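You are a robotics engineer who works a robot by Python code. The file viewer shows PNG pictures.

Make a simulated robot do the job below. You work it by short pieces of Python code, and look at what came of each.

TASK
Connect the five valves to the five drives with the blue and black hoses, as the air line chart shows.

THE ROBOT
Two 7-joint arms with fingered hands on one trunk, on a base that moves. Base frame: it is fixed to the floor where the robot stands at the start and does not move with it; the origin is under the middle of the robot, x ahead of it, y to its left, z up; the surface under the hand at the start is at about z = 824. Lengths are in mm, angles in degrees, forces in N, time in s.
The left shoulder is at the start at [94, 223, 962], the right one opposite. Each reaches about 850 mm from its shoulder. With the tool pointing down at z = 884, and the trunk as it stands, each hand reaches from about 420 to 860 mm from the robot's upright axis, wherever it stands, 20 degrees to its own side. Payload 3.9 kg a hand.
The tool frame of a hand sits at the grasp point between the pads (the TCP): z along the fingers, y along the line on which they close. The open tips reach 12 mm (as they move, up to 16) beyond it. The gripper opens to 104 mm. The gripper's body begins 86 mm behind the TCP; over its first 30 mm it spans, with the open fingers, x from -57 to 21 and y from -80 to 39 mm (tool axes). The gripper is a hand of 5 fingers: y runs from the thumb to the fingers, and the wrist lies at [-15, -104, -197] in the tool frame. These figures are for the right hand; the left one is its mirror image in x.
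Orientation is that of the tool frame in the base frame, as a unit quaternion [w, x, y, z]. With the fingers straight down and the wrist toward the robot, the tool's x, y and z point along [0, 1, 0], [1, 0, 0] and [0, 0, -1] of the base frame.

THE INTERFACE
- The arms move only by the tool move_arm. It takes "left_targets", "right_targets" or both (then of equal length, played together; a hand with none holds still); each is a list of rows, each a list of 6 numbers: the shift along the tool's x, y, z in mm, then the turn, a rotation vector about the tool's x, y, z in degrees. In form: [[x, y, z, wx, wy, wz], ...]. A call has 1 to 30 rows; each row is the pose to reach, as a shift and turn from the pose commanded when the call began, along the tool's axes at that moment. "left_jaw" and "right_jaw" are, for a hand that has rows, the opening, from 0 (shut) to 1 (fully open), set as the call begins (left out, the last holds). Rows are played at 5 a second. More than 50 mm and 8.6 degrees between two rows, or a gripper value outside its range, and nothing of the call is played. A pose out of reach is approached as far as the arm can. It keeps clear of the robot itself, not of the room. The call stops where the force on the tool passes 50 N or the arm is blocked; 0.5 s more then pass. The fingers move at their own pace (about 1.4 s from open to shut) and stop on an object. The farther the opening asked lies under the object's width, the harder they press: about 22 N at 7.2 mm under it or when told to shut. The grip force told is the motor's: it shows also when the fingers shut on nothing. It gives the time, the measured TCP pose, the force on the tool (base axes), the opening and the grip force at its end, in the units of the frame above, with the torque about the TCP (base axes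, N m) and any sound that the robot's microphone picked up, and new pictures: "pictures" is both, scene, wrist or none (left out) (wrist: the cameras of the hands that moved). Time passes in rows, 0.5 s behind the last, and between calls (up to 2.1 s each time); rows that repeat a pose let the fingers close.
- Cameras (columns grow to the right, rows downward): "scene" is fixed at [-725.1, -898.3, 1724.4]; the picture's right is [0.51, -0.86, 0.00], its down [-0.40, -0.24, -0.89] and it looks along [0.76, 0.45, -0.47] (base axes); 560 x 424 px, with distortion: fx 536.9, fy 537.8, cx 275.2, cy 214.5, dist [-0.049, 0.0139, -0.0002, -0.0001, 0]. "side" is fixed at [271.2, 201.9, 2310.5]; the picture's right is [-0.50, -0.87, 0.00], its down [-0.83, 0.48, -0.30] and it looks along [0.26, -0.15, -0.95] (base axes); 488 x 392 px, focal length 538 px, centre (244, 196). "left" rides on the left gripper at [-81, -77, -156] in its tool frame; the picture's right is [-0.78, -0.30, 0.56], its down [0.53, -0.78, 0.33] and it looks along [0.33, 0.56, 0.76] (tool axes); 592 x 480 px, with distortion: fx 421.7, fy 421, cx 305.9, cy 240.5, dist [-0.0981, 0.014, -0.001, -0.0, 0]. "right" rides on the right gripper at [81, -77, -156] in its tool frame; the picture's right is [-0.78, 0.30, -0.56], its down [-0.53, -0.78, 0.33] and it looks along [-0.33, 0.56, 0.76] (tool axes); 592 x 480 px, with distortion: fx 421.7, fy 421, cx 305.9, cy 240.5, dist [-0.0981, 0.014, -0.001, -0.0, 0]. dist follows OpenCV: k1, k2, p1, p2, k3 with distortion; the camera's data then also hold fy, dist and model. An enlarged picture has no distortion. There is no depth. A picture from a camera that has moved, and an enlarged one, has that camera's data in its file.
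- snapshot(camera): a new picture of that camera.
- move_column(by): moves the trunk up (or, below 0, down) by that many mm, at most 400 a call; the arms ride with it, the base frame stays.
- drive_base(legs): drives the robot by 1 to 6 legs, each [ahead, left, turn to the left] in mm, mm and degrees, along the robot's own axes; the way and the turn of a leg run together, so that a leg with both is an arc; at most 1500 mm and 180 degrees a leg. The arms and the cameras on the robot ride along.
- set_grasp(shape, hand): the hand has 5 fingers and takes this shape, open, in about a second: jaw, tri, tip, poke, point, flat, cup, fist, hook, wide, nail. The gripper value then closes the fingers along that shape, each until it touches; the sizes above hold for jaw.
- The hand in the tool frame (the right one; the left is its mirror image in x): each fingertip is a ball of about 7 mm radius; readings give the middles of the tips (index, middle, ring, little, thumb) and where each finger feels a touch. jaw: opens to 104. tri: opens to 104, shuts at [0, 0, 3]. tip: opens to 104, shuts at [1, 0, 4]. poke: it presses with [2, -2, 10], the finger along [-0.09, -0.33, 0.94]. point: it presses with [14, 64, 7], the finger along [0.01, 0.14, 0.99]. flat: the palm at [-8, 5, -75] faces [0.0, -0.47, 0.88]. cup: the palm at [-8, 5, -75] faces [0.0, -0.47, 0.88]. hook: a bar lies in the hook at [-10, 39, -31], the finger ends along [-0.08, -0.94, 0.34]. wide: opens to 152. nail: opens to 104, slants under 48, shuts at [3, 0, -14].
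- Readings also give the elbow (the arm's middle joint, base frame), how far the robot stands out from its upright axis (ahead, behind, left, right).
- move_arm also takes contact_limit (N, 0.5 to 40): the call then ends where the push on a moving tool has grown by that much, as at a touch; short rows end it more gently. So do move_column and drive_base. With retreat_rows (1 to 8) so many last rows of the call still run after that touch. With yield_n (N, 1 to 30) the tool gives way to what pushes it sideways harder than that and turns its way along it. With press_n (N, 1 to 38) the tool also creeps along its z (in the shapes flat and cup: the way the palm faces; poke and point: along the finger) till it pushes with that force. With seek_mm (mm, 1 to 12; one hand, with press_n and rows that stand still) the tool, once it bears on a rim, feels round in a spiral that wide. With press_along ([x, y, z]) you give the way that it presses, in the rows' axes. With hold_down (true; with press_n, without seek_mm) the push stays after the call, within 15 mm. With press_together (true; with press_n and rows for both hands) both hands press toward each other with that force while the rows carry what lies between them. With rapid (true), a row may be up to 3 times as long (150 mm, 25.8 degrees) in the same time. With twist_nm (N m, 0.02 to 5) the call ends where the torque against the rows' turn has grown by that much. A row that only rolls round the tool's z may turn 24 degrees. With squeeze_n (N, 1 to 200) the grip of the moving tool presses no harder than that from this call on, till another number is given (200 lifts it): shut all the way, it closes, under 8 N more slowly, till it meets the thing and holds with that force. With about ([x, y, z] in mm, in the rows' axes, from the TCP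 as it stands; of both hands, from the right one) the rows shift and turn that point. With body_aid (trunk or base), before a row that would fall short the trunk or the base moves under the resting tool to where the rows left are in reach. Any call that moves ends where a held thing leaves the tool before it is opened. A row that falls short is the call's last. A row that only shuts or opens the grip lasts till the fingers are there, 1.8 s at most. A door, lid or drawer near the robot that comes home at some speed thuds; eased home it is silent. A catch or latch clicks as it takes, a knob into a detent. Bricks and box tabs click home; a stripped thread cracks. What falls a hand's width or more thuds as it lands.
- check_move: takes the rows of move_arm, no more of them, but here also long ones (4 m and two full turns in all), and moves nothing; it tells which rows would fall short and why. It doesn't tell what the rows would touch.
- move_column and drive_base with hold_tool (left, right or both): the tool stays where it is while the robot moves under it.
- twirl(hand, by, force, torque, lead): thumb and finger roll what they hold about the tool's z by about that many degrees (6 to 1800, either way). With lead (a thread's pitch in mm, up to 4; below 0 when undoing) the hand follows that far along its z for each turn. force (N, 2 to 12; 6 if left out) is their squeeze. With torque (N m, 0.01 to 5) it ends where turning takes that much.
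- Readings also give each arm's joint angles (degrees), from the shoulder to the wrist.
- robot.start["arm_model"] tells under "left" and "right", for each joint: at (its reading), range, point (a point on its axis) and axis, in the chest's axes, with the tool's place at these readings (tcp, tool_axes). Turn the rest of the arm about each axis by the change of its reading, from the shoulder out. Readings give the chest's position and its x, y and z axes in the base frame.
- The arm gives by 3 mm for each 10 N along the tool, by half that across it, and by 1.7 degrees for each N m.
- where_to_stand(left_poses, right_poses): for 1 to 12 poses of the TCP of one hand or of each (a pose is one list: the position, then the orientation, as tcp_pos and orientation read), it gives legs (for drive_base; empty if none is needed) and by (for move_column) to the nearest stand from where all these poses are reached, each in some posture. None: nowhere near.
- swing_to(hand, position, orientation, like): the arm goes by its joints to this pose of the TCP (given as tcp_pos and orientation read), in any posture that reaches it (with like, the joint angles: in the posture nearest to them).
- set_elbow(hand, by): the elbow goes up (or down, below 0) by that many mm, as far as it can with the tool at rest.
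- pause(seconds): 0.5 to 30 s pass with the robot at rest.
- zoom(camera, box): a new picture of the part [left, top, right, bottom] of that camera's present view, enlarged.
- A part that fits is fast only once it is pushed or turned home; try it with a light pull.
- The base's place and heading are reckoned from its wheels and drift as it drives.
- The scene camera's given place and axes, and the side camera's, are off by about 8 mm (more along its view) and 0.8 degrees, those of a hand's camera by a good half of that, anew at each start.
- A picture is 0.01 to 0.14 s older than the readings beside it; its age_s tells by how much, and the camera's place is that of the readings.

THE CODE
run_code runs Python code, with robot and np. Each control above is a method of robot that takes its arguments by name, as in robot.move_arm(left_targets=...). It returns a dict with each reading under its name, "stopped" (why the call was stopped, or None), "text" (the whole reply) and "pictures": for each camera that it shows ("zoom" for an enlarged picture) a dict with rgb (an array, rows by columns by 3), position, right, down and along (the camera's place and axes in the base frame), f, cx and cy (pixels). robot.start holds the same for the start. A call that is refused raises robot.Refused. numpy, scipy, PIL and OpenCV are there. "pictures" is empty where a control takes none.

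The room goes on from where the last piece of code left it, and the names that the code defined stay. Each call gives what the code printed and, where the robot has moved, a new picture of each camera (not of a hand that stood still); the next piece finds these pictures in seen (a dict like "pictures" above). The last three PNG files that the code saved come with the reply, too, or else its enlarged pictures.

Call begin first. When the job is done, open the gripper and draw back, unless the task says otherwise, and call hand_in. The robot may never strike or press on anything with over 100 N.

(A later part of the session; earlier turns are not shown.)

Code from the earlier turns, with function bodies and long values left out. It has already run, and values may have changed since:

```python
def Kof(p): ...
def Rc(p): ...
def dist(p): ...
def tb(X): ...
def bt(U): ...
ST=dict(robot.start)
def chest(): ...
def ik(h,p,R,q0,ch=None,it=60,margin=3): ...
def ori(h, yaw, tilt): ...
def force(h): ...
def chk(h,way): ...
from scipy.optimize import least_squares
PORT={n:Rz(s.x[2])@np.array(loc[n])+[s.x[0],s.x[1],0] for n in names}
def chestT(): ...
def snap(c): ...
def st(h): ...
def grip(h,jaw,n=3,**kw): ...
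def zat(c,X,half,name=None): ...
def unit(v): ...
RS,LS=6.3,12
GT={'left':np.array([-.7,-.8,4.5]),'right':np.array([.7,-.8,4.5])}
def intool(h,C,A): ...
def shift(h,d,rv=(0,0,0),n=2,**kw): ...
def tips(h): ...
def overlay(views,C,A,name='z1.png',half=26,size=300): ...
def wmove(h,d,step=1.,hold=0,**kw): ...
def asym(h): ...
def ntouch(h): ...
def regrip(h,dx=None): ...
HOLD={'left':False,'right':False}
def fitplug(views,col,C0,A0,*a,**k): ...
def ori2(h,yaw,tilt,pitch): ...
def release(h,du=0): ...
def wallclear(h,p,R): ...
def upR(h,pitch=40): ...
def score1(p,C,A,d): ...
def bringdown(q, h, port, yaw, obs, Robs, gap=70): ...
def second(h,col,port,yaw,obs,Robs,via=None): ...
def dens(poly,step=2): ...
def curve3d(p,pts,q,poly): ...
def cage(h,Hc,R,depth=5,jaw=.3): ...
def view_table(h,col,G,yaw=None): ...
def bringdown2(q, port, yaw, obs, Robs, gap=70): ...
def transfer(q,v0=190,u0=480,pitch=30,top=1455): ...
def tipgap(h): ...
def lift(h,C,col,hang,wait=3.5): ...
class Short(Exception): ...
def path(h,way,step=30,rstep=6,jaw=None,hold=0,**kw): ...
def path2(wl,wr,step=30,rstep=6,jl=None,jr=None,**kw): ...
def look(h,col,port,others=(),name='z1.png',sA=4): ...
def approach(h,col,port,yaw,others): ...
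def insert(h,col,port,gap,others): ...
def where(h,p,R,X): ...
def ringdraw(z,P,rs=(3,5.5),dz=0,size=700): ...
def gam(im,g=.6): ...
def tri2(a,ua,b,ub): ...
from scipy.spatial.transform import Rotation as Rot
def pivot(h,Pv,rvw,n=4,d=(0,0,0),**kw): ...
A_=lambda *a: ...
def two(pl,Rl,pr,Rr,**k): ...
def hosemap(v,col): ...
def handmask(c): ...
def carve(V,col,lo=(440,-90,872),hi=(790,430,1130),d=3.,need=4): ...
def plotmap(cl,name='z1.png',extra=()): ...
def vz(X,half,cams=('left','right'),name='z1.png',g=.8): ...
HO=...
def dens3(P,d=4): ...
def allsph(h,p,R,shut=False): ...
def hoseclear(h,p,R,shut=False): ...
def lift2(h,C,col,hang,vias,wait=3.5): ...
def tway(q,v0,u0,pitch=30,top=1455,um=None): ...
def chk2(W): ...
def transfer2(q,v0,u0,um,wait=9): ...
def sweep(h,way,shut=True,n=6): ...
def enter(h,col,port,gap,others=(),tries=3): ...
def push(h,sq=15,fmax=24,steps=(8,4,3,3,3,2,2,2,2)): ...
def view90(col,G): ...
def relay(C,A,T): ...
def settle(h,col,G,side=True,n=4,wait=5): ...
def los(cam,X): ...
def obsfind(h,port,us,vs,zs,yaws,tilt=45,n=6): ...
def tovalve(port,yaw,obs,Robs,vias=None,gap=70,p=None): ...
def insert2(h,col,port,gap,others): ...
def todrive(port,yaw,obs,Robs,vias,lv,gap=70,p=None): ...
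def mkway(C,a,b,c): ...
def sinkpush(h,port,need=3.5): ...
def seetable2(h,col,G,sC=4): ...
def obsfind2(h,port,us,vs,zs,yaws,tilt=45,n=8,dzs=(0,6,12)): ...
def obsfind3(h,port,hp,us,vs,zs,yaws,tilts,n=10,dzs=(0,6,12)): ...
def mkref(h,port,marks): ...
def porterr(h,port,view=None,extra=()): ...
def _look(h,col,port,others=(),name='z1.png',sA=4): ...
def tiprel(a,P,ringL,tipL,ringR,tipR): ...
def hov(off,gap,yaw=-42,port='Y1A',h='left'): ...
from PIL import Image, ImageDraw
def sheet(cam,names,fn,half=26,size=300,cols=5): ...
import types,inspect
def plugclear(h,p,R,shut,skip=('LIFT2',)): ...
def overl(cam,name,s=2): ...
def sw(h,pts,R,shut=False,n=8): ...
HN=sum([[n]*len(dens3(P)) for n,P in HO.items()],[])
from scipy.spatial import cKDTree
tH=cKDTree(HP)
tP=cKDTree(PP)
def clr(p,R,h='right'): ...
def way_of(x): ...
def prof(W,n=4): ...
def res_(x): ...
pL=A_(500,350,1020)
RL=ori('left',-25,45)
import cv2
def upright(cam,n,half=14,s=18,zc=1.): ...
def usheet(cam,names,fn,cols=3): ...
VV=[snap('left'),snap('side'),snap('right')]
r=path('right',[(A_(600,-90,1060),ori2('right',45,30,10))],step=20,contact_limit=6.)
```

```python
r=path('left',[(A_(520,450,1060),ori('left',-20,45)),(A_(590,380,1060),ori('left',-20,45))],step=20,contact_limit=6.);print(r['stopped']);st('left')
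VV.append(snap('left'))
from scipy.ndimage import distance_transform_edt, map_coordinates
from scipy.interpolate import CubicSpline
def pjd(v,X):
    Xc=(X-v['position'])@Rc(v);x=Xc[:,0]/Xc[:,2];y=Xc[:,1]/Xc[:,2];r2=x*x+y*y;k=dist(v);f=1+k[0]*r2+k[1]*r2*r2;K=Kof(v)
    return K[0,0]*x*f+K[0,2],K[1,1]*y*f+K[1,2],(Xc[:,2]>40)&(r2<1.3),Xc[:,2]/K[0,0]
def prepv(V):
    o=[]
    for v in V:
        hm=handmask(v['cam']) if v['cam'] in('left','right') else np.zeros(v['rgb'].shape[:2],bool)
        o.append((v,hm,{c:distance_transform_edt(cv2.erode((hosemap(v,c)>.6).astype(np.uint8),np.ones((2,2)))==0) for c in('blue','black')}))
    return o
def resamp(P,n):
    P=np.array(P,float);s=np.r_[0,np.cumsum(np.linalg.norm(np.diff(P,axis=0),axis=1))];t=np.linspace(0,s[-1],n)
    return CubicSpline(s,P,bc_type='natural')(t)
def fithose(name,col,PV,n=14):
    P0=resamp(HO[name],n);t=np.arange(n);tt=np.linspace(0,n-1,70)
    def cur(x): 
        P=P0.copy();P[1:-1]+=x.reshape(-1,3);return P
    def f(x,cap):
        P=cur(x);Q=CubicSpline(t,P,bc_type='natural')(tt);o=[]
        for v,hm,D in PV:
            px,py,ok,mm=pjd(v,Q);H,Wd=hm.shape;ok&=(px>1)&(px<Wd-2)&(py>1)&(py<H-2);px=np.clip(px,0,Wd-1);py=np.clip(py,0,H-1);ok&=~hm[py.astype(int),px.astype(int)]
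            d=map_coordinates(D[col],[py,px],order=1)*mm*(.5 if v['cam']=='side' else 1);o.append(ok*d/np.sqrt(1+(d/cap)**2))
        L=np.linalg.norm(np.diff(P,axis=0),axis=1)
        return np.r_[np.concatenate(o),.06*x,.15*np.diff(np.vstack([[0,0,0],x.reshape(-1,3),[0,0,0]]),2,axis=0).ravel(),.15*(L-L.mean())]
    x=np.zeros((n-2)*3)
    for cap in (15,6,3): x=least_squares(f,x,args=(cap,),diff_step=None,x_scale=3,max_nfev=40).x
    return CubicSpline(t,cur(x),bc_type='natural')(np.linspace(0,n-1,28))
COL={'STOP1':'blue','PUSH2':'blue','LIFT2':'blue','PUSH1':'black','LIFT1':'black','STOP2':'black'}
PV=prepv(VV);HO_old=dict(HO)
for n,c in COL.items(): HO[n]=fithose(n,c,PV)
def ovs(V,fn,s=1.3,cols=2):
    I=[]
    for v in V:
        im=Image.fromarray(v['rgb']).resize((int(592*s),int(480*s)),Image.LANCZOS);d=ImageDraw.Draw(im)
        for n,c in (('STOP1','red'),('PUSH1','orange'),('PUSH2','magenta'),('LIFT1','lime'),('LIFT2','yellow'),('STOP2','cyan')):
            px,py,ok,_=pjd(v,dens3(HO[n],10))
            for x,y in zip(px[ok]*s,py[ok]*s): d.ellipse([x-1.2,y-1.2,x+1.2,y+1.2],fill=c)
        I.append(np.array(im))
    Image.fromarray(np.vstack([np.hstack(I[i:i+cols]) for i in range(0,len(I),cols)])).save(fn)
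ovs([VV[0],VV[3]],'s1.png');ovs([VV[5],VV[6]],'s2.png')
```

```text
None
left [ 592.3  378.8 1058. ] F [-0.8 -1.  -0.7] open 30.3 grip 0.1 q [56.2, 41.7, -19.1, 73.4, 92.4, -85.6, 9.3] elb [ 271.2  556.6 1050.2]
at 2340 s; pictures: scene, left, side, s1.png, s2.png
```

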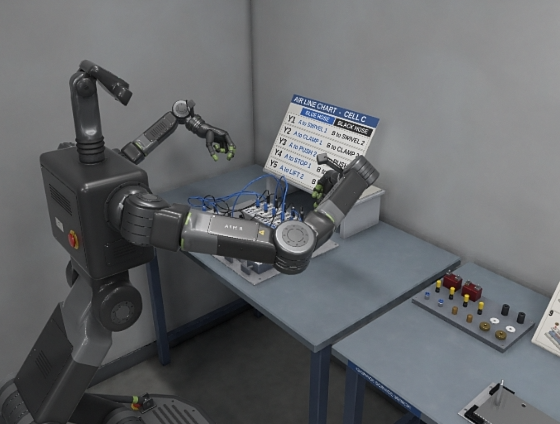

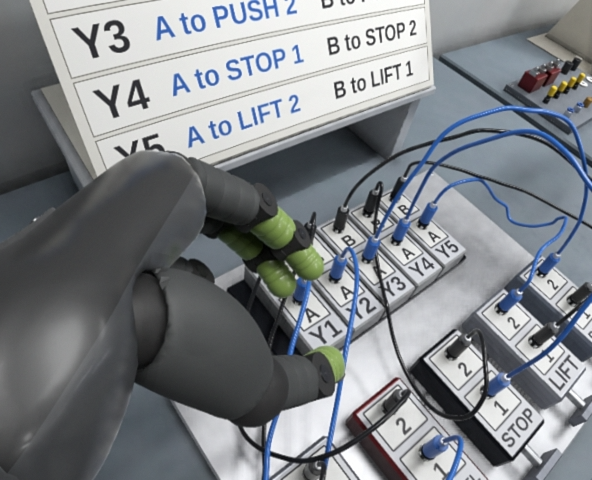

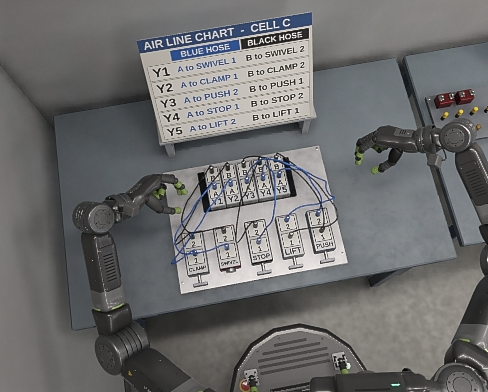

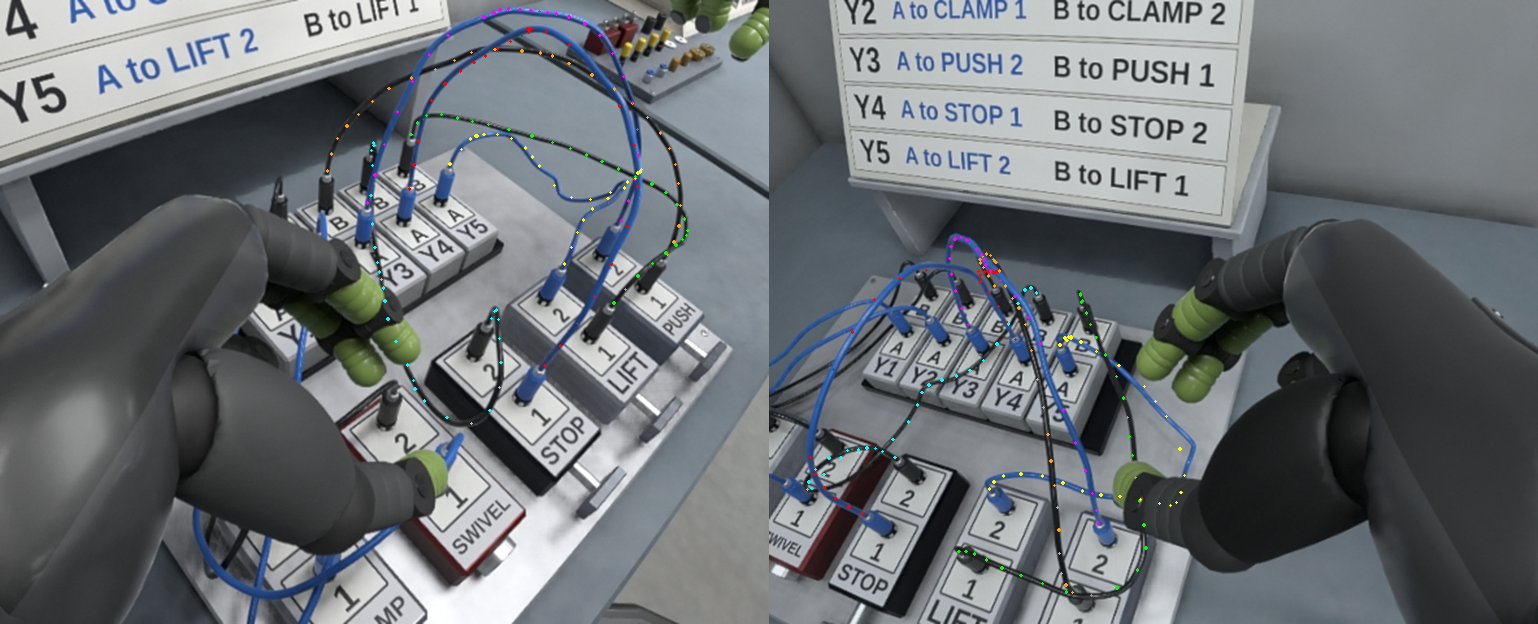

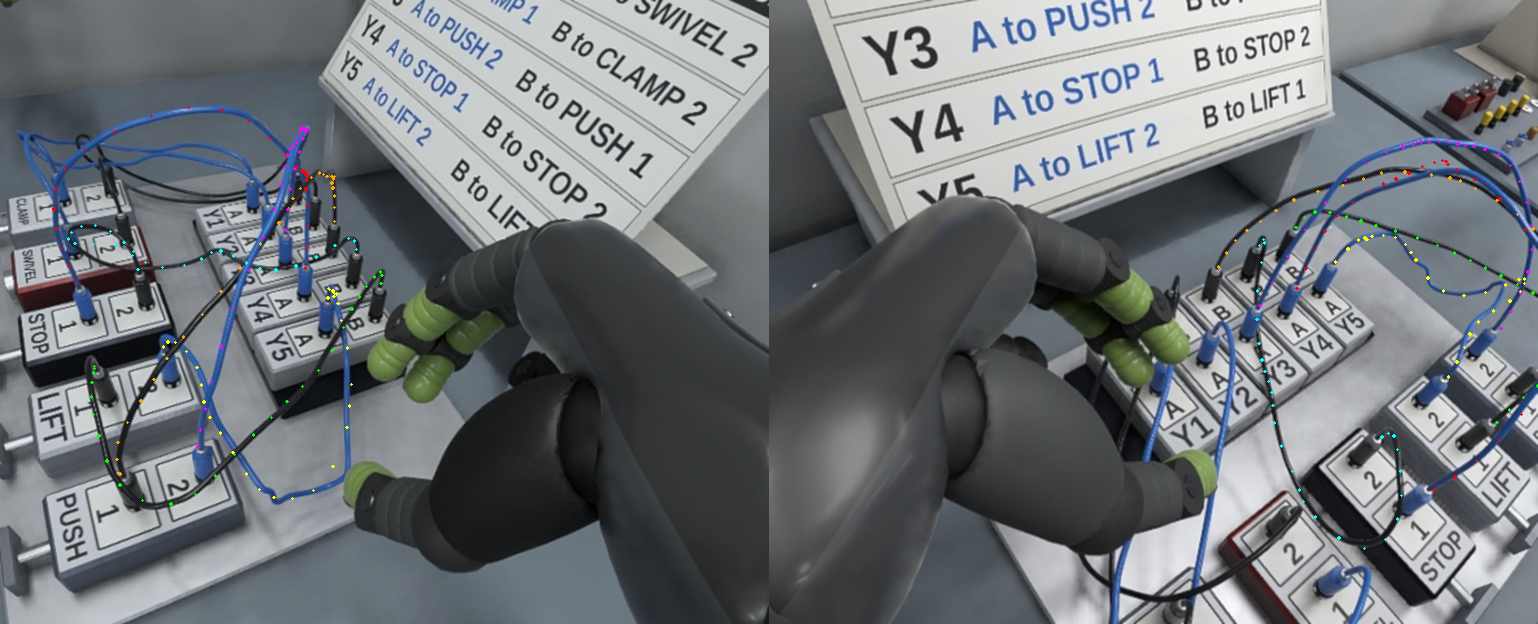

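```python
for n in ('STOP1','PUSH2','PUSH1','LIFT1','LIFT2'): print(n,np.round(resamp(HO[n],14)).astype(int).tolist())
def setenv(port):
    global tH,tP,HN
    Ps=[];HN=[]
    for n,P in HO.items():
        Q=dens3(P,3);Q=Q[np.linalg.norm(Q-PORT[port]-[0,0,28],axis=1)>14];Ps.append(Q);HN+=[n]*len(Q)
    tH=cKDTree(np.vstack(Ps));tP=cKDTree(np.vstack([P+np.array([[0,0,z] for z in range(0,26,4)]) for n,P in PORT.items() if n!=port]))
def clr4(h,p,R,shut=False):
    S,r=allsph(h,p,R,shut);d,i=tH.query(S);a=d-r-2;b=tP.query(S)[0]-r-7
    n=unit([-260,0,147.]);d1=(S-[799,0,955])@n;d2=np.hypot(S[:,0]-797,np.maximum(0,np.abs(S[:,2]-944)-10));c=np.where(S[:,2]>950,np.minimum(d1,d2),d2)-r
    return a,b,c,i
def gpose(h,port,yaw,tilt,pitch):
    R=ori2(h,yaw,tilt,pitch);return PORT[port]+[0,0,LS+1.5]-R@GT[h],R
for port in ('Y5A','Y5B','Y4A','Y4B','LIFT1'):
    setenv(port);o=[]
    for h in ('right','left'):
      for yaw in range(-90,121,10):
        if (h=='right' and yaw<-50) or (h=='left' and yaw>50): continue
        for tilt in range(-25,36,5):
          for pitch in (-10,0,10,20):
            a,b,c,i=clr4(h,*gpose(h,port,yaw,tilt,pitch))
            if b.min()>3 and c.min()>12: o.append((round(min(a.min(),12)-.08*abs(tilt)-.15*abs(pitch),1),h,yaw,tilt,pitch,round(a.min()),HN[i[a.argmin()]],int(a.argmin()),round(b.min()),round(c.min())))
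    print(port)
    for x in sorted(o,key=lambda x:-x[0])[:8]: print('  ',x)
```

```text
STOP1 [[672, 152, 905], [673, 152, 940], [671, 153, 975], [665, 139, 1005], [652, 115, 1026], [635, 115, 1045], [616, 139, 1059], [582, 148, 1062], [549, 152, 1052], [521, 160, 1033], [505, 173, 1005], [498, 184, 973], [496, 192, 939], [497, 197, 905]]
PUSH2 [[544, 21, 905], [551, 20, 936], [560, 23, 966], [573, 32, 993], [590, 43, 1018], [608, 58, 1039], [625, 81, 1051], [643, 107, 1053], [659, 131, 1046], [669, 156, 1029], [672, 174, 1003], [673, 185, 974], [672, 193, 943], [672, 198, 912]]
PUSH1 [[497, 21, 905], [504, 24, 936], [520, 24, 963], [541, 30, 986], [566, 41, 1002], [591, 56, 1013], [617, 73, 1021], [638, 95, 1025], [660, 118, 1020], [678, 138, 1004], [695, 159, 988], [706, 180, 967], [716, 194, 941], [720, 198, 910]]
LIFT1 [[497, 109, 905], [497, 85, 924], [494, 55, 934], [494, 25, 930], [501, -4, 922], [527, -21, 925], [555, -10, 929], [583, 4, 932], [610, 18, 933], [637, 34, 934], [660, 55, 937], [683, 76, 938], [708, 95, 936], [720, 106, 912]]
LIFT2 [[544, 109, 905], [554, 88, 926], [558, 56, 929], [554, 25, 939], [559, -6, 939], [567, -24, 914], [581, -24, 885], [606, -19, 866], [632, -6, 878], [648, 13, 900], [657, 37, 920], [663, 66, 933], [667, 89, 937], [672, 106, 912]]
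Y5A
   (8.6, 'right', 120, -5, 20, 13, 'PUSH1', 0, 10, 30)
   (np.float64(8.4), 'right', 110, -5, 20, 12, 'PUSH1', 0, 11, 53)
   (8.2, 'right', 120, -10, 20, 14, 'PUSH1', 1, 10, 43)
   (np.float64(7.4), 'right', 120, 0, 20, 10, 'STOP1', 5, 10, 16)
   (np.float64(7.3), 'right', 120, -15, 20, 11, 'PUSH1', 6, 11, 55)
   (np.float64(7.2), 'right', 110, -10, 20, 11, 'LIFT2', 16, 11, 67)
   (np.float64(7.2), 'right', 110, 0, 20, 10, 'STOP1', 5, 10, 38)
   (np.float64(6.4), 'right', 100, 10, 20, 10, 'PUSH1', 0, 11, 30)
Y5B
   (np.float64(10.2), 'right', 90, 0, 10, 12, 'STOP2', 13, 12, 21)
   (9.7, 'right', 120, -10, 10, 12, 'STOP2', 14, 9, 27)
   (np.float64(9.5), 'right', 90, 5, 10, 11, 'STOP2', 13, 12, 15)
   (9.3, 'right', 120, -15, 10, 14, 'STOP2', 14, 10, 39)
   (np.float64(9.2), 'right', 110, -15, 10, 12, 'STOP2', 14, 10, 47)
   (9.0, 'right', 80, 0, 20, 13, 'LIFT1', 13, 12, 22)
   (9.0, 'right', 90, 0, 20, 13, 'LIFT1', 13, 14, 22)
   (np.float64(9.0), 'right', 100, 0, 20, 12, 'LIFT1', 13, 12, 20)
Y4A
   (np.float64(-5.3), 'right', 40, 25, 20, 0, 'LIFT1', 23, 7, 49)
   (np.float64(-5.6), 'right', -30, 0, 20, -3, 'PUSH1', 0, 14, 91)
   (np.float64(-5.7), 'right', 30, 25, 10, -2, 'PUSH2', 7, 3, 48)
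   (np.float64(-6.3), 'right', 40, 25, 10, -3, 'STOP2', 14, 3, 40)
   (np.float64(-7.5), 'right', -40, 0, 20, -5, 'PUSH1', 0, 12, 92)
   (np.float64(-7.5), 'left', 50, 15, 20, -3, 'STOP1', 0, 10, 102)
   (np.float64(-7.7), 'right', -50, 15, 10, -5, 'STOP1', 6, 6, 95)
   (np.float64(-7.8), 'right', -30, -5, 20, -4, 'PUSH2', 0, 14, 88)
Y4B
   (np.float64(1.4), 'left', 40, -15, 0, 3, 'PUSH1', 23, 12, 16)
   (np.float64(0.4), 'left', -50, 15, 20, 5, 'STOP2', 15, 4, 14)
   (np.float64(-1.3), 'left', 50, -10, -10, 1, 'PUSH1', 23, 9, 12)
   (np.float64(-2.3), 'left', -50, 10, 20, 1, 'PUSH1', 23, 5, 15)
   (np.float64(-2.3), 'left', 30, -20, 0, -1, 'PUSH2', 7, 15, 12)
   (np.float64(-2.6), 'left', -50, 10, 10, 0, 'PUSH1', 19, 8, 12)
   (np.float64(-2.6), 'left', 50, -15, 0, -1, 'PUSH1', 3, 10, 17)
   (np.float64(-2.7), 'left', -50, 5, 10, -1, 'PUSH2', 19, 10, 13)
LIFT1
   (11.6, 'right', 40, -5, 0, 12, 'LIFT2', 14, 10, 218)
   (np.float64(11.0), 'right', 50, -5, 0, 11, 'LIFT1', 15, 12, 217)
   (10.5, 'right', 0, 0, 10, 13, 'LIFT2', 13, 13, 229)
   (10.5, 'right', 40, 0, 10, 13, 'LIFT2', 14, 11, 224)
   (10.5, 'right', 50, 0, 10, 13, 'LIFT2', 3, 12, 221)
   (10.5, 'left', 40, 0, 10, 14, 'LIFT2', 13, 13, 229)
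   (10.5, 'left', 50, 0, 10, 17, 'LIFT1', 15, 16, 231)
   (10.4, 'right', 60, -20, 0, 13, 'STOP1', 0, 16, 223)
at 2340 s; pictures: none, as the robot has not moved
```

```python
P=np.array(HO_old['STOP1'],float);HO['STOP1']=resamp([[672,152,905],[673,152,940],[671,151,975],[663,145,1008],[645,139,1038],[616,140,1059],[582,148,1062],[549,152,1052],[521,160,1033],[505,173,1005],[498,184,973],[496,192,939],[497,197,905]],28)
def plan(h,port,o0,offs,tgt=14,wo=(.1,.5,.8),wh=1.):
    setenv(port);offs=np.array(offs,float);K=len(offs)
    def way_of(x):
        p0,R0=gpose(h,port,*x[:3]);W=[(p0,R0)];Y=x[3:].reshape(K,6)
        for y in Y: W.append((p0+y[:3],ori2(h,*(x[:3]+y[3:]))))
        return W
    def prof(W,n=4):
        o=[]
        for a,b in zip(W[:-1],W[1:]):
            rv=Rot.from_matrix(a[1].T@b[1]).as_rotvec()
            for i in range(n+1): o.append(clr4(h,a[0]+(b[0]-a[0])*i/n,a[1]@Rot.from_rotvec(rv*i/n).as_matrix()))
        return o
    def f(x):
        o=prof(way_of(x));Y=np.vstack([np.zeros(6),x[3:].reshape(K,6)]);D=Y[1:,:3]-offs
        al=np.array([d@unit(q) for d,q in zip(D,offs)])
        return np.r_[wh*np.maximum(0,tgt-np.array([c[0] for c in o])).ravel(),3*np.maximum(0,9-np.array([c[1] for c in o])).ravel(),3*np.maximum(0,22-np.array([c[2] for c in o])).ravel(),
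                     (np.diff(Y[:,3:],axis=0)*.4).ravel(),(np.diff(np.vstack([np.zeros(3),D]),axis=0)*.15).ravel(),al*3,D[0]*2,Y[1,3:]*2,(x[0]-o0[0])*wo[0],x[1]*wo[1],x[2]*wo[2]]
    x0=np.r_[o0,np.c_[offs,np.zeros((K,3))].ravel()].astype(float)
    x=least_squares(f,x0,max_nfev=40).x;W=way_of(x);o=prof(W)
    print(port,h,np.round(x[:3],1));print(np.round(x[3:].reshape(K,6)).astype(int).tolist())
    print(' hose',[int(c[0].min()) for c in o]);print(' plug',int(min(c[1].min() for c in o)),'chart',int(min(c[2].min() for c in o)))
    for p_,R_ in W: print('  ',np.round(p_),hoseclear(h,p_,R_))
    return W,x
W1,x1=plan('right','LIFT1',(42,-3,5),[(0,0,28),(-5,0,65),(-20,-5,110),(-35,-10,170),(-40,-10,220)])
print(chk('right',[(A_(500,-20,1120),ori2('right',40,15,10))]+W1[::-1])[:200])
print(chestT())
for port,o in (('Y5B',(90,0,10)),('Y5A',(105,0,20)),('Y4B',(90,0,20)),('Y4A',(90,0,25))):
    p_,R_=gpose('right',port,*o);print(port,chk('right',[(A_(640,0,1000),R_),(p_,R_)])[:260])
```

```text
LIFT1 right [ 5.1 -2.1  8. ]
[[0, 1, 28, 0, 0, 0], [-2, 5, 65, 0, 1, 1], [-18, 0, 111, 0, 1, 1], [-33, -5, 171, 0, 1, 1], [-38, -5, 221, 0, 1, 1]]
 hose [10, 11, 13, 11, 10, 10, 12, 14, 13, 15, 15, 18, 21, 25, 28, 28, 34, 40, 48, 55, 55, 62, 69, 77, 85]
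 plug 10 chart 223
   [498. 108. 889.] {'LIFT2': (10, 14), 'LIFT1': (16, 14)}
   [498. 110. 917.] {'STOP1': (20, 0), 'LIFT2': (18, 11), 'LIFT1': (9, 12)}
   [495. 113. 954.] {'STOP1': (15, 0)}
   [ 480.  108. 1000.] {}
   [ 465.  103. 1060.] {}
   [ 460.  103. 1110.] {}
every row is in reach
right fingertips at the last pose, as now bent (base frame): [[528.0, -62.0, 886.0], [524.0, -79.0, 888.0], [484.0, -84.0, 942.0], [479.0, -95.0, 949.0], [482.0, -60.0, 881.0]]
(array([  22.3,  119.1, 1184.3]), array([[ 1., -0.,  0.],
       [ 0.,  1.,  0.],
       [-0.,  0.,  1.]]))
Y5B right hand would fall short: row 2 (row 2: the arm is stretched; short by 95.0 mm and 0.0 degrees; the last pose is in reach with the trunk moved by -150.0 mm; with body_aid the robot looks for a place from which the rows are in reach)
right fingertips at the 
Y5A right hand would fall short: row 1, 2 (row 1: the arm is stretched; short by 9.0 mm and 4.0 degrees; the last pose is in reach with the trunk moved by -150.0 mm; with body_aid the robot looks for a place from which the rows are in reach)
right fingertips at th
Y4B right hand would fall short: row 2 (row 2: the arm is stretched; short by 117.0 mm and 0.0 degrees; the last pose is in reach with the trunk moved by -150.0 mm; with body_aid the robot looks for a place from which the rows are in reach)
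right fingertips at the
Y4A right hand would fall short: row 2 (row 2: the arm is stretched; short by 52.0 mm and 0.0 degrees; the last pose is in reach with the trunk moved by -150.0 mm; with body_aid the robot looks for a place from which the rows are in reach)
right fingertips at the
at 2340 s; pictures: scene, side
```

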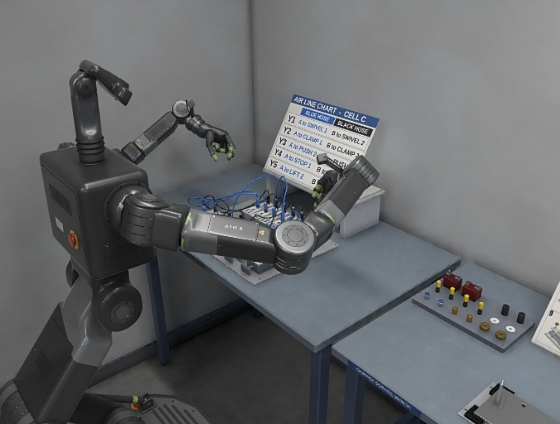

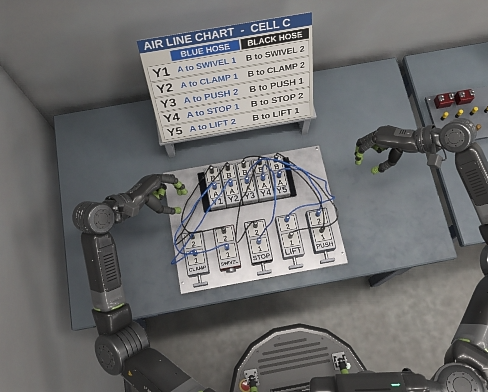

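```python
r=path('left',[(A_(540,370,1060),ori('left',-22,45)),(pL,RL)],step=20,contact_limit=6.);print(r['stopped']);st('left')
wy=[(A_(560,-80,1120),ori2('right',40,25,10)),(A_(470,0,1125),ori2('right',20,10,10)),W1[-1]]
print(sweep('right',wy,False))
r=path('right',wy,step=20,contact_limit=6.);print(r['stopped']);st('right')
def follow(h,Ws,step=8):
    for w in Ws:
        r=path(h,[w],step=step,rstep=3,contact_limit=3.)
        if r['stopped']: st(h);return False
    st(h);return True
print(follow('right',W1[-2:0:-1]))
vz(PORT['LIFT1']+[0,0,30],60,name='z2.png',g=.7)
```

```text
None
left [ 499.   352.3 1020.1] F [0.9 0.5 1.2] open 30.3 grip 0.0 q [36.1, 49.1, -12.6, 96.7, 98.5, -79.8, 13.1] elb [ 200.1  585.7 1015.7]
{}
None
right [ 460.6  104.3 1106.5] F [-0.9  1.5  0.4] open 30.1 grip 0.1 q [100.8, 23.5, -77.2, 122.1, 59.3, -101.2, 86.5] elb [ 364.  -215.8 1236.6]
right [498.4 110.7 916.1] F [-0.8  0.1 -0.7] open 30.1 grip 0.0 q [82.1, 22.9, -96.3, 115.2, 31.9, -86.5, 91.1] elb [ 367.8 -213.8 1126.2]
True
at 2368 s; pictures: scene, right, left, side, z2.png
```

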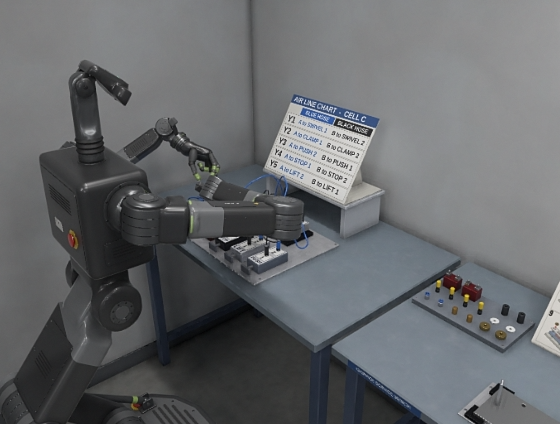

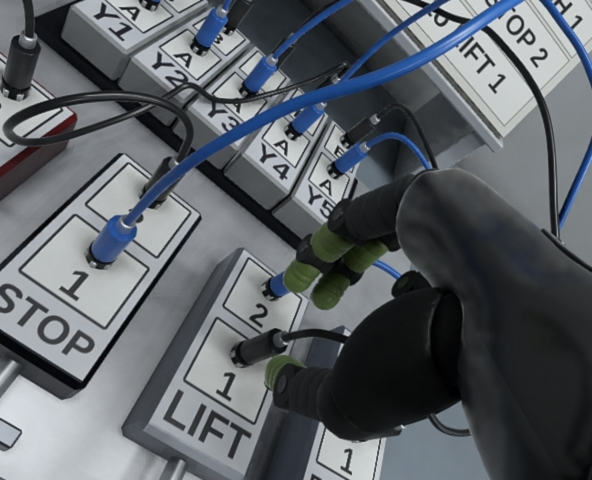

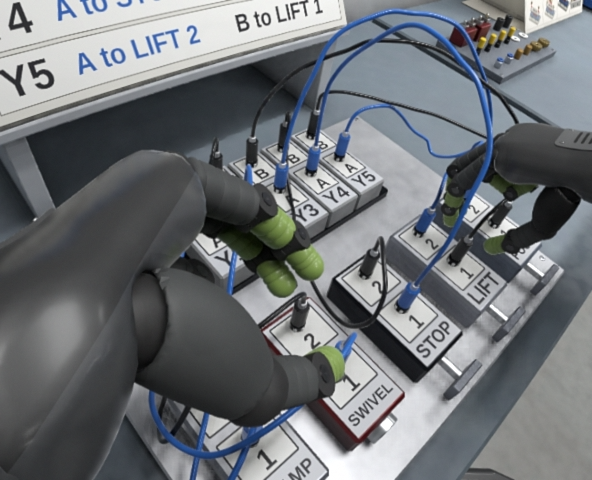

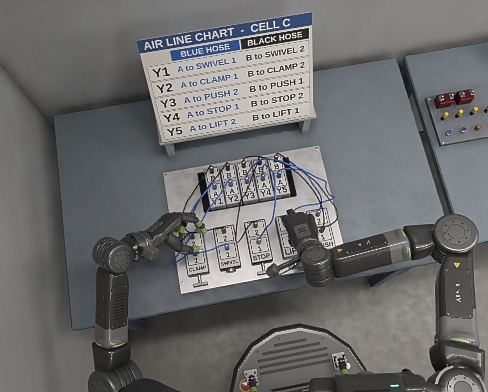

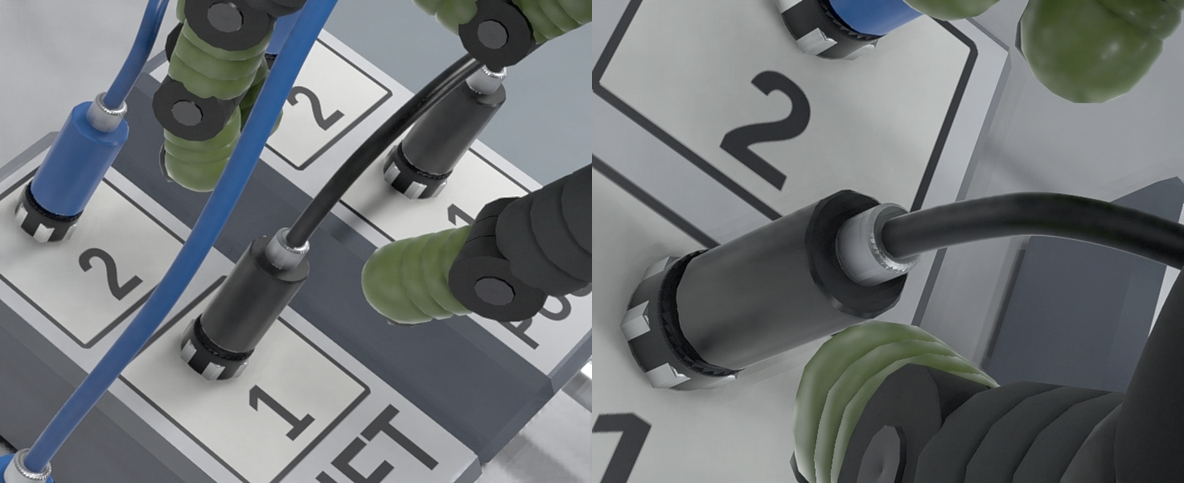

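```python
def centre(h,port,col,n=3):
    C=PORT[port]+[0,0,LS+1.5];A=np.array([0,0,-1.])
    for i in range(n):
        z=zat(h,C,70);Cm,Am,s=fitplug([z],col,C,A,2.5,1,n=500);ct,at=intool(h,Cm,Am);e=ct-GT[h]-[0,0,1.]
        print(' fit',Cm,round(s,2),'in tool',ct)
        overlay([z],Cm,Am)
        if s<.2 or np.linalg.norm(e)>9: print(' doubtful');return False
        if abs(e[0])<.7 and abs(e[1])<1.1 and abs(e[2])<1.6: return True
        shift(h,e,contact_limit=3.)
    return True
r=path('right',[(W1[0][0]+[0,0,3],W1[0][1])],step=4,rstep=2,contact_limit=3.);print(r['stopped']);st('right')
if not r['stopped'] and centre('right','LIFT1','black'):
    grip('right',0,n=6,squeeze_n=7);HOLD['right']=True;tips('right');st('right')
vz(PORT['LIFT1']+[0,0,12],30,name='z2.png',g=.7)
```

```text
None
right [497.6 109.2 892.4] F [-0.  -0.5  1.1] open 30.1 grip 0.1 q [79.4, 22.7, -97.8, 114.0, 28.7, -85.5, 92.1] elb [ 362.7 -211.9 1117.7]
 fit [495.9 110.3 883.4] 0.55 in tool [ 1.6 -2.9  8.6]
 fit [497.7 110.1 881.2] 0.41 in tool [ 0.7 -0.3  7.4]
 fit [495.9 110.6 885.1] 0.53 in tool [ 1.6 -1.   1.7]
right open 1.0 grip 5.0 [[8.1, 4.0, 4.1], [-9.2, 9.9, 4.4], [0.7, -11.3, 4.4]] [[4.0, 1.8, 3.9], [-5.6, 6.7, 4.2], None, None, [-1.2, -5.4, 3.8]]
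right [495.3 111.1 891.5] F [1.  0.9 0.2] open 1.0 grip 5.0 q [79.0, 22.3, -97.8, 114.0, 28.3, -85.9, 92.3] elb [ 363.5 -212.9 1111. ]
at 2375 s; pictures: scene, right, side, z1.png, z2.png
```

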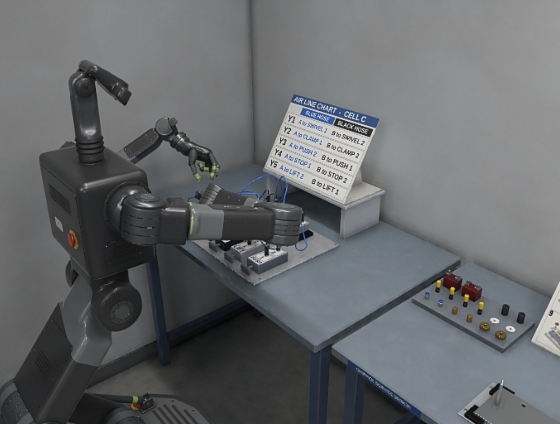

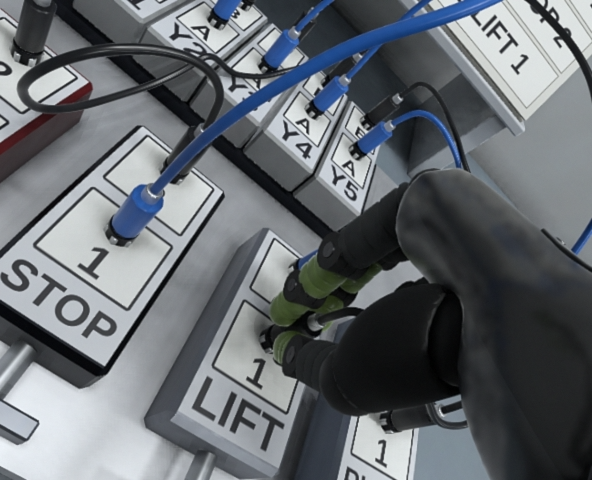

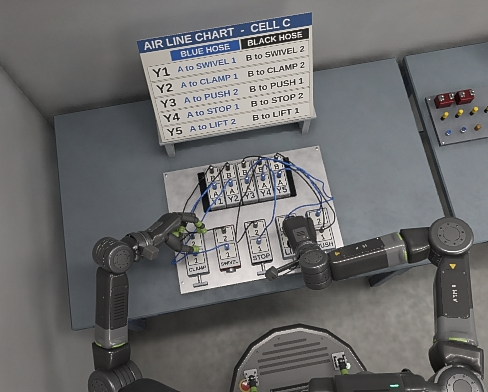

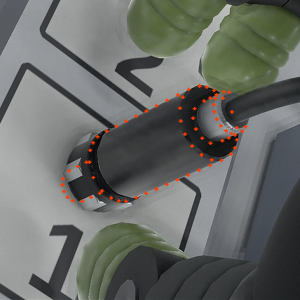

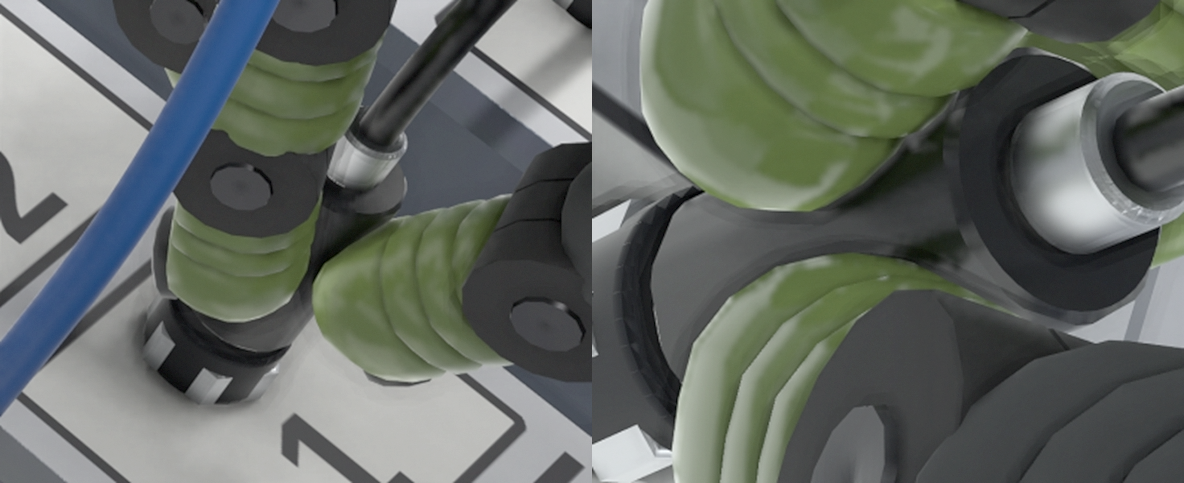

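```python
print(asym('right'));regrip('right');print(asym('right'),ntouch('right'));st('right')
def home(h,port,fmax=16.5):
    push(h,fmax=fmax,steps=(4,3,2,2,2,2,2,2));tips(h)
    F=force(h)[2];wmove(h,[0,0,max(0,(F-4)*.55)],1.5);st(h)
    grip(h,.26,n=4);HOLD[h]=False;st(h)
if abs(asym('right'))<4.5 and ntouch('right')==3: home('right','LIFT1')
vz(PORT['LIFT1']+[0,0,8],26,name='z2.png',g=.6)
```

```text
-5.9
  regrip -1.9
right open 1.3 grip 7.4 [[9.7, 7.1, 5.1], [-8.1, 8.1, 4.6], [0.2, -11.2, 3.4]] [[5.8, 4.6, 4.8], [-3.8, 6.4, 2.9], None, None, [-0.9, -4.4, 3.7]]
-1.0 3
right [495.9 108.9 892.2] F [0.1 1.6 0.5] open 1.3 grip 7.4 q [80.0, 22.6, -98.7, 114.3, 28.9, -85.5, 93.0] elb [ 364.3 -214.1 1118.6]
   push 4 went 1.1 F [-2.1  1.8  6.3] grip 14.2 1.0 [] 
   push 7 went 2.8 F [-1.8  0.8  9.3] grip 14.9 0.7 [] 
   push 9 went 3.0 F [-2.6  1.3 11.8] grip 15.2 0.8 [] 
   push 11 went 2.2 F [-1.1  0.7 14. ] grip 14.7 1.2 [] 
   push 13 went 3.3 F [-2.3 -0.8 18.6] grip 15.4 1.6 [] 
right open 1.6 grip 15.4 [[10.2, 4.6, 4.4], [-10.1, 7.9, 3.9], [-0.7, -8.0, 2.6]] [[4.8, 3.7, 3.4], [-6.4, 6.3, 3.1], None, None, [-1.2, -3.2, 3.0]]
right [493.9 109.8 888.4] F [-0.5  0.4  5.8] open 1.6 grip 15.1 q [79.4, 22.3, -98.5, 114.0, 28.5, -85.7, 92.8] elb [ 364.6 -211.5 1115. ]
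right [495.2 110.3 889.1] F [-0.9 -0.1  1.1] open 28.6 grip 0.1 q [79.4, 22.2, -98.4, 114.1, 28.6, -85.9, 92.7] elb [ 365.6 -210.6 1111.4]
at 2388 s; pictures: scene, right, side, z2.png
```

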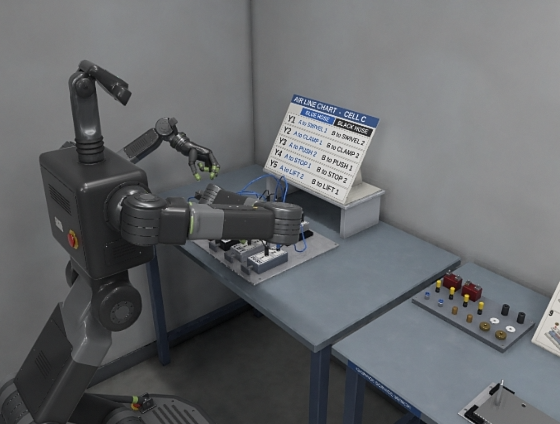

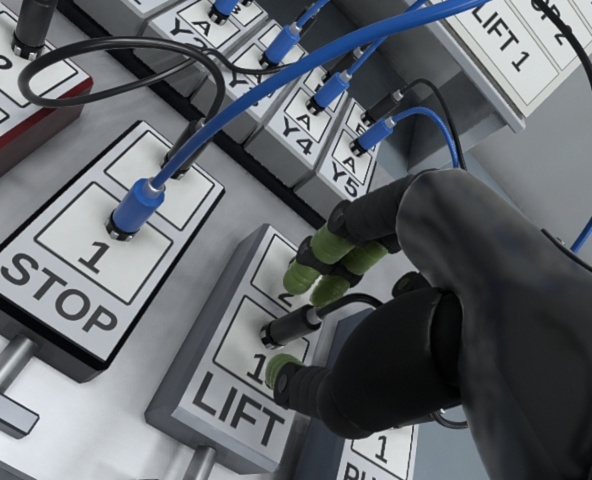

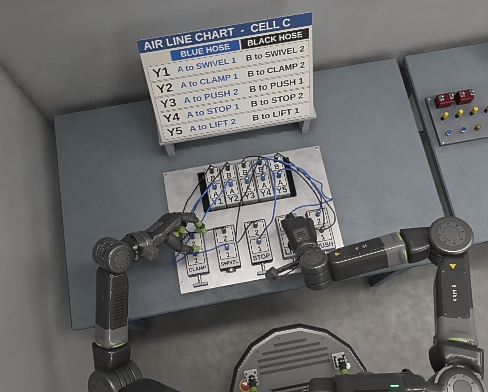

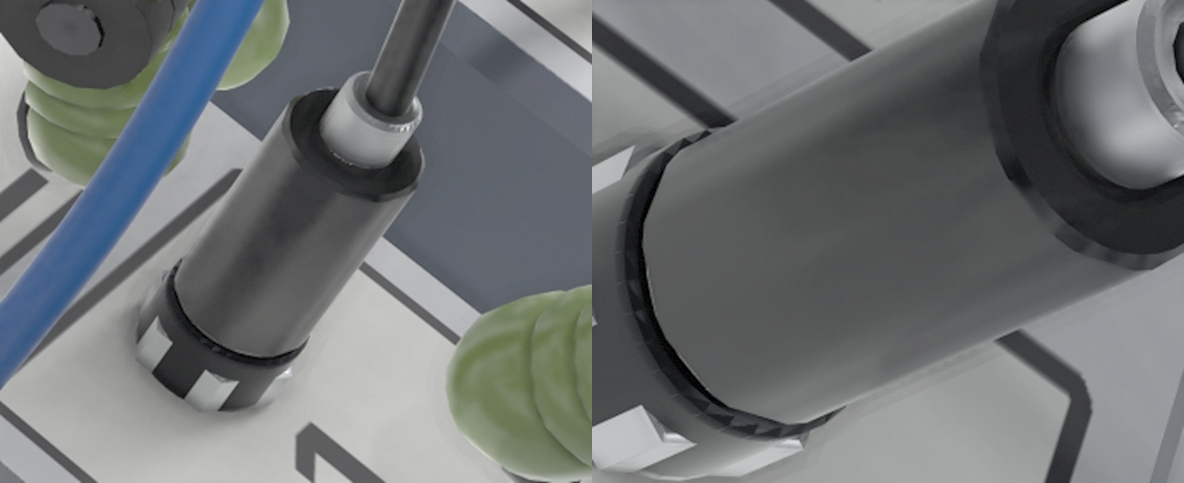

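```python
vz(PORT['LIFT1']+[0,-30,50],90,name='z1.png',g=.7)
print(follow('right',W1[1:3],step=5))
vz(PORT['LIFT1']+[0,-30,50],90,name='z2.png',g=.7)
```

```text
right [494.2 112.4 954.6] F [0.4 0.  0.3] open 28.6 grip 0.0 q [84.6, 23.1, -92.3, 117.7, 36.0, -89.7, 90.4] elb [ 368.  -218.2 1145.9]
True
at 2392 s; pictures: scene, right, side, z1.png, z2.png
```

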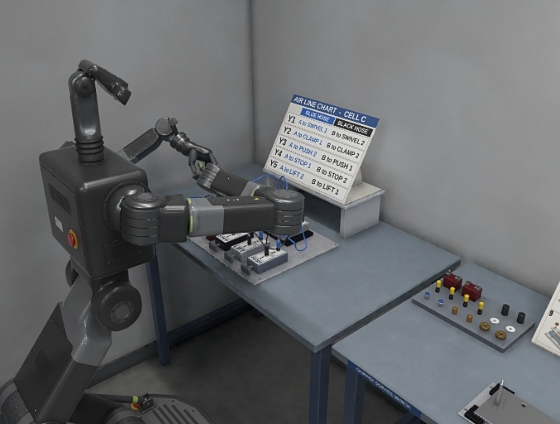

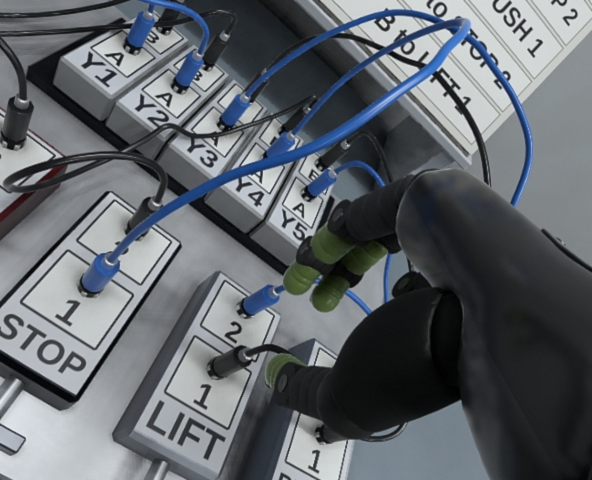

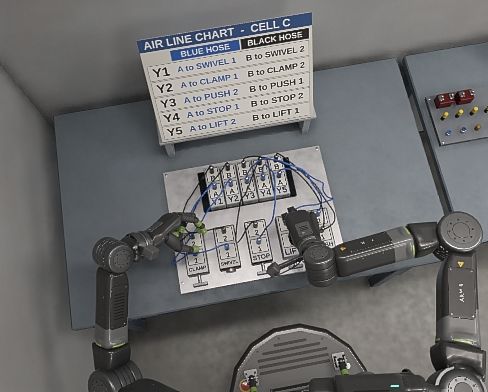

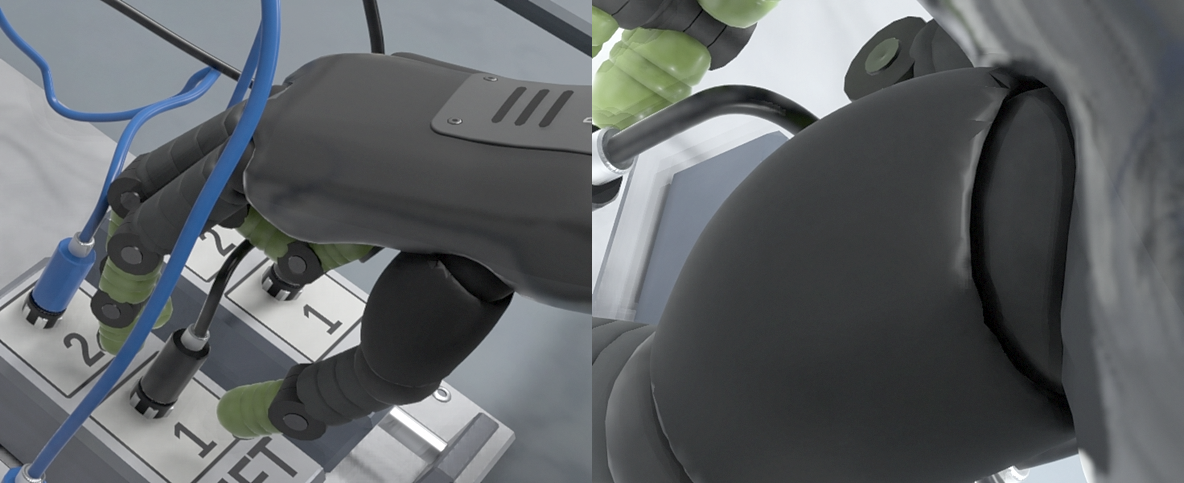

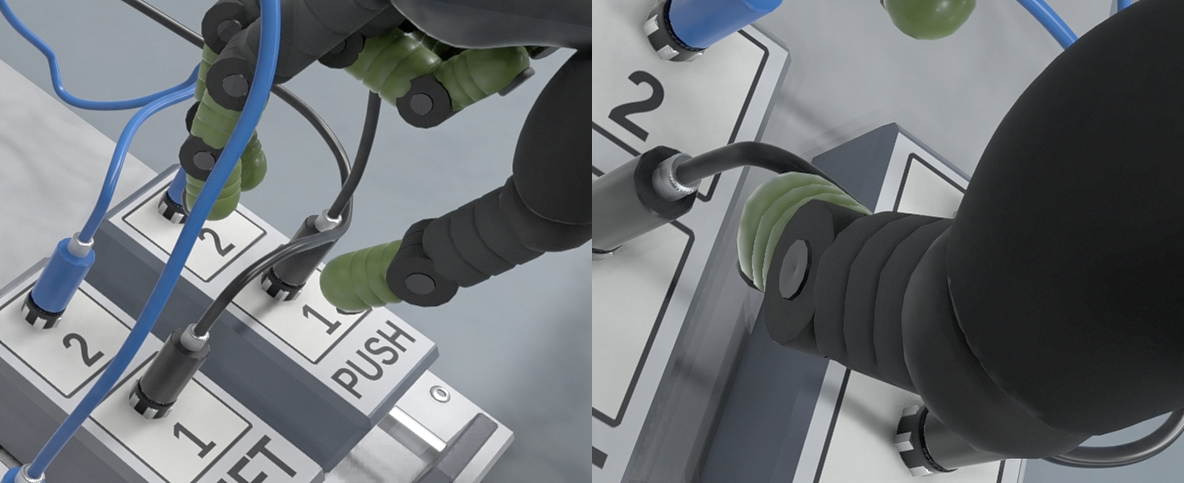

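```python
print(follow('right',W1[3:],step=12))
V2=[snap('left'),snap('side'),snap('right')]
r=path('right',[(A_(470,0,1125),ori2('right',20,10,10)),(A_(540,-50,1110),ori('right',0,42))],step=20,contact_limit=6.);V2.append(snap('right'))
r=path('right',[(A_(600,-90,1060),ori2('right',45,30,10))],step=20,contact_limit=6.);V2.append(snap('right'));V2[0]=snap('left');V2[1]=snap('side')
PV=prepv(V2)
for n in ('LIFT1','LIFT2'): HO[n]=fithose(n,COL[n],PV)
ovs([V2[0],V2[4]],'s1.png')
print(np.round(resamp(HO['LIFT1'],14)).astype(int).tolist())
print({k:v for k,v in ST.items() if 'stand' in k or 'out' in k or 'chest' in k or 'base' in k})
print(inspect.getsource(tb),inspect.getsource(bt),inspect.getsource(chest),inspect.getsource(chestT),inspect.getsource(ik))
```

```text
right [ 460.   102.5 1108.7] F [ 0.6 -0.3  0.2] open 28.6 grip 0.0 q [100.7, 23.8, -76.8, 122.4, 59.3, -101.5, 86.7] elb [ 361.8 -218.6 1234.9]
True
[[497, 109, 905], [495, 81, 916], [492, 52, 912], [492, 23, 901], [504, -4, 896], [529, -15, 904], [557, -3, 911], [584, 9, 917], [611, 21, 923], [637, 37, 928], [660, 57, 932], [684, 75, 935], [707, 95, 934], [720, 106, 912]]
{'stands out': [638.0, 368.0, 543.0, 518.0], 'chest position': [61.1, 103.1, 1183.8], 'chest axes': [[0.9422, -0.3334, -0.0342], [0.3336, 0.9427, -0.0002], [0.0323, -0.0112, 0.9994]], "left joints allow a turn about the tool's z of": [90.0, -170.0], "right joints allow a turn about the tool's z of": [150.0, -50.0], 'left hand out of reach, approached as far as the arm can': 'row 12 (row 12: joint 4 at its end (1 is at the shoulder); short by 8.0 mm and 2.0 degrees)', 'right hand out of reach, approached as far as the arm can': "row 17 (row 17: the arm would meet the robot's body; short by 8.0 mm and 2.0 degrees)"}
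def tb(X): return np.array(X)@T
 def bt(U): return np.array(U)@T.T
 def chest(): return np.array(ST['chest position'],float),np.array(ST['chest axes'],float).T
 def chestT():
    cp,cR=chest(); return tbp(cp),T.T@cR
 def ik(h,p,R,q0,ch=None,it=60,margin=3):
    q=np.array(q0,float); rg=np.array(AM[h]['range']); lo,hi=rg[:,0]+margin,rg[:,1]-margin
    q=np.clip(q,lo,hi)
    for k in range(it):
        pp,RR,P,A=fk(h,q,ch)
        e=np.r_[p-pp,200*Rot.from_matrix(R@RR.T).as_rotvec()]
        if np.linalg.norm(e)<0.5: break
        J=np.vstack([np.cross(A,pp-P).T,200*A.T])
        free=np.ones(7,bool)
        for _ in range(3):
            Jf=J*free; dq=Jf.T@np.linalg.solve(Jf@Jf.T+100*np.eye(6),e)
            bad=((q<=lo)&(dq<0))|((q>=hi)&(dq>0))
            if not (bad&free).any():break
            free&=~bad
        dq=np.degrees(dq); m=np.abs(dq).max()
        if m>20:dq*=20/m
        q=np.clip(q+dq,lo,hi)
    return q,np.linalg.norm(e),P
at 2413 s; pictures: scene, right, side, s1.png
```

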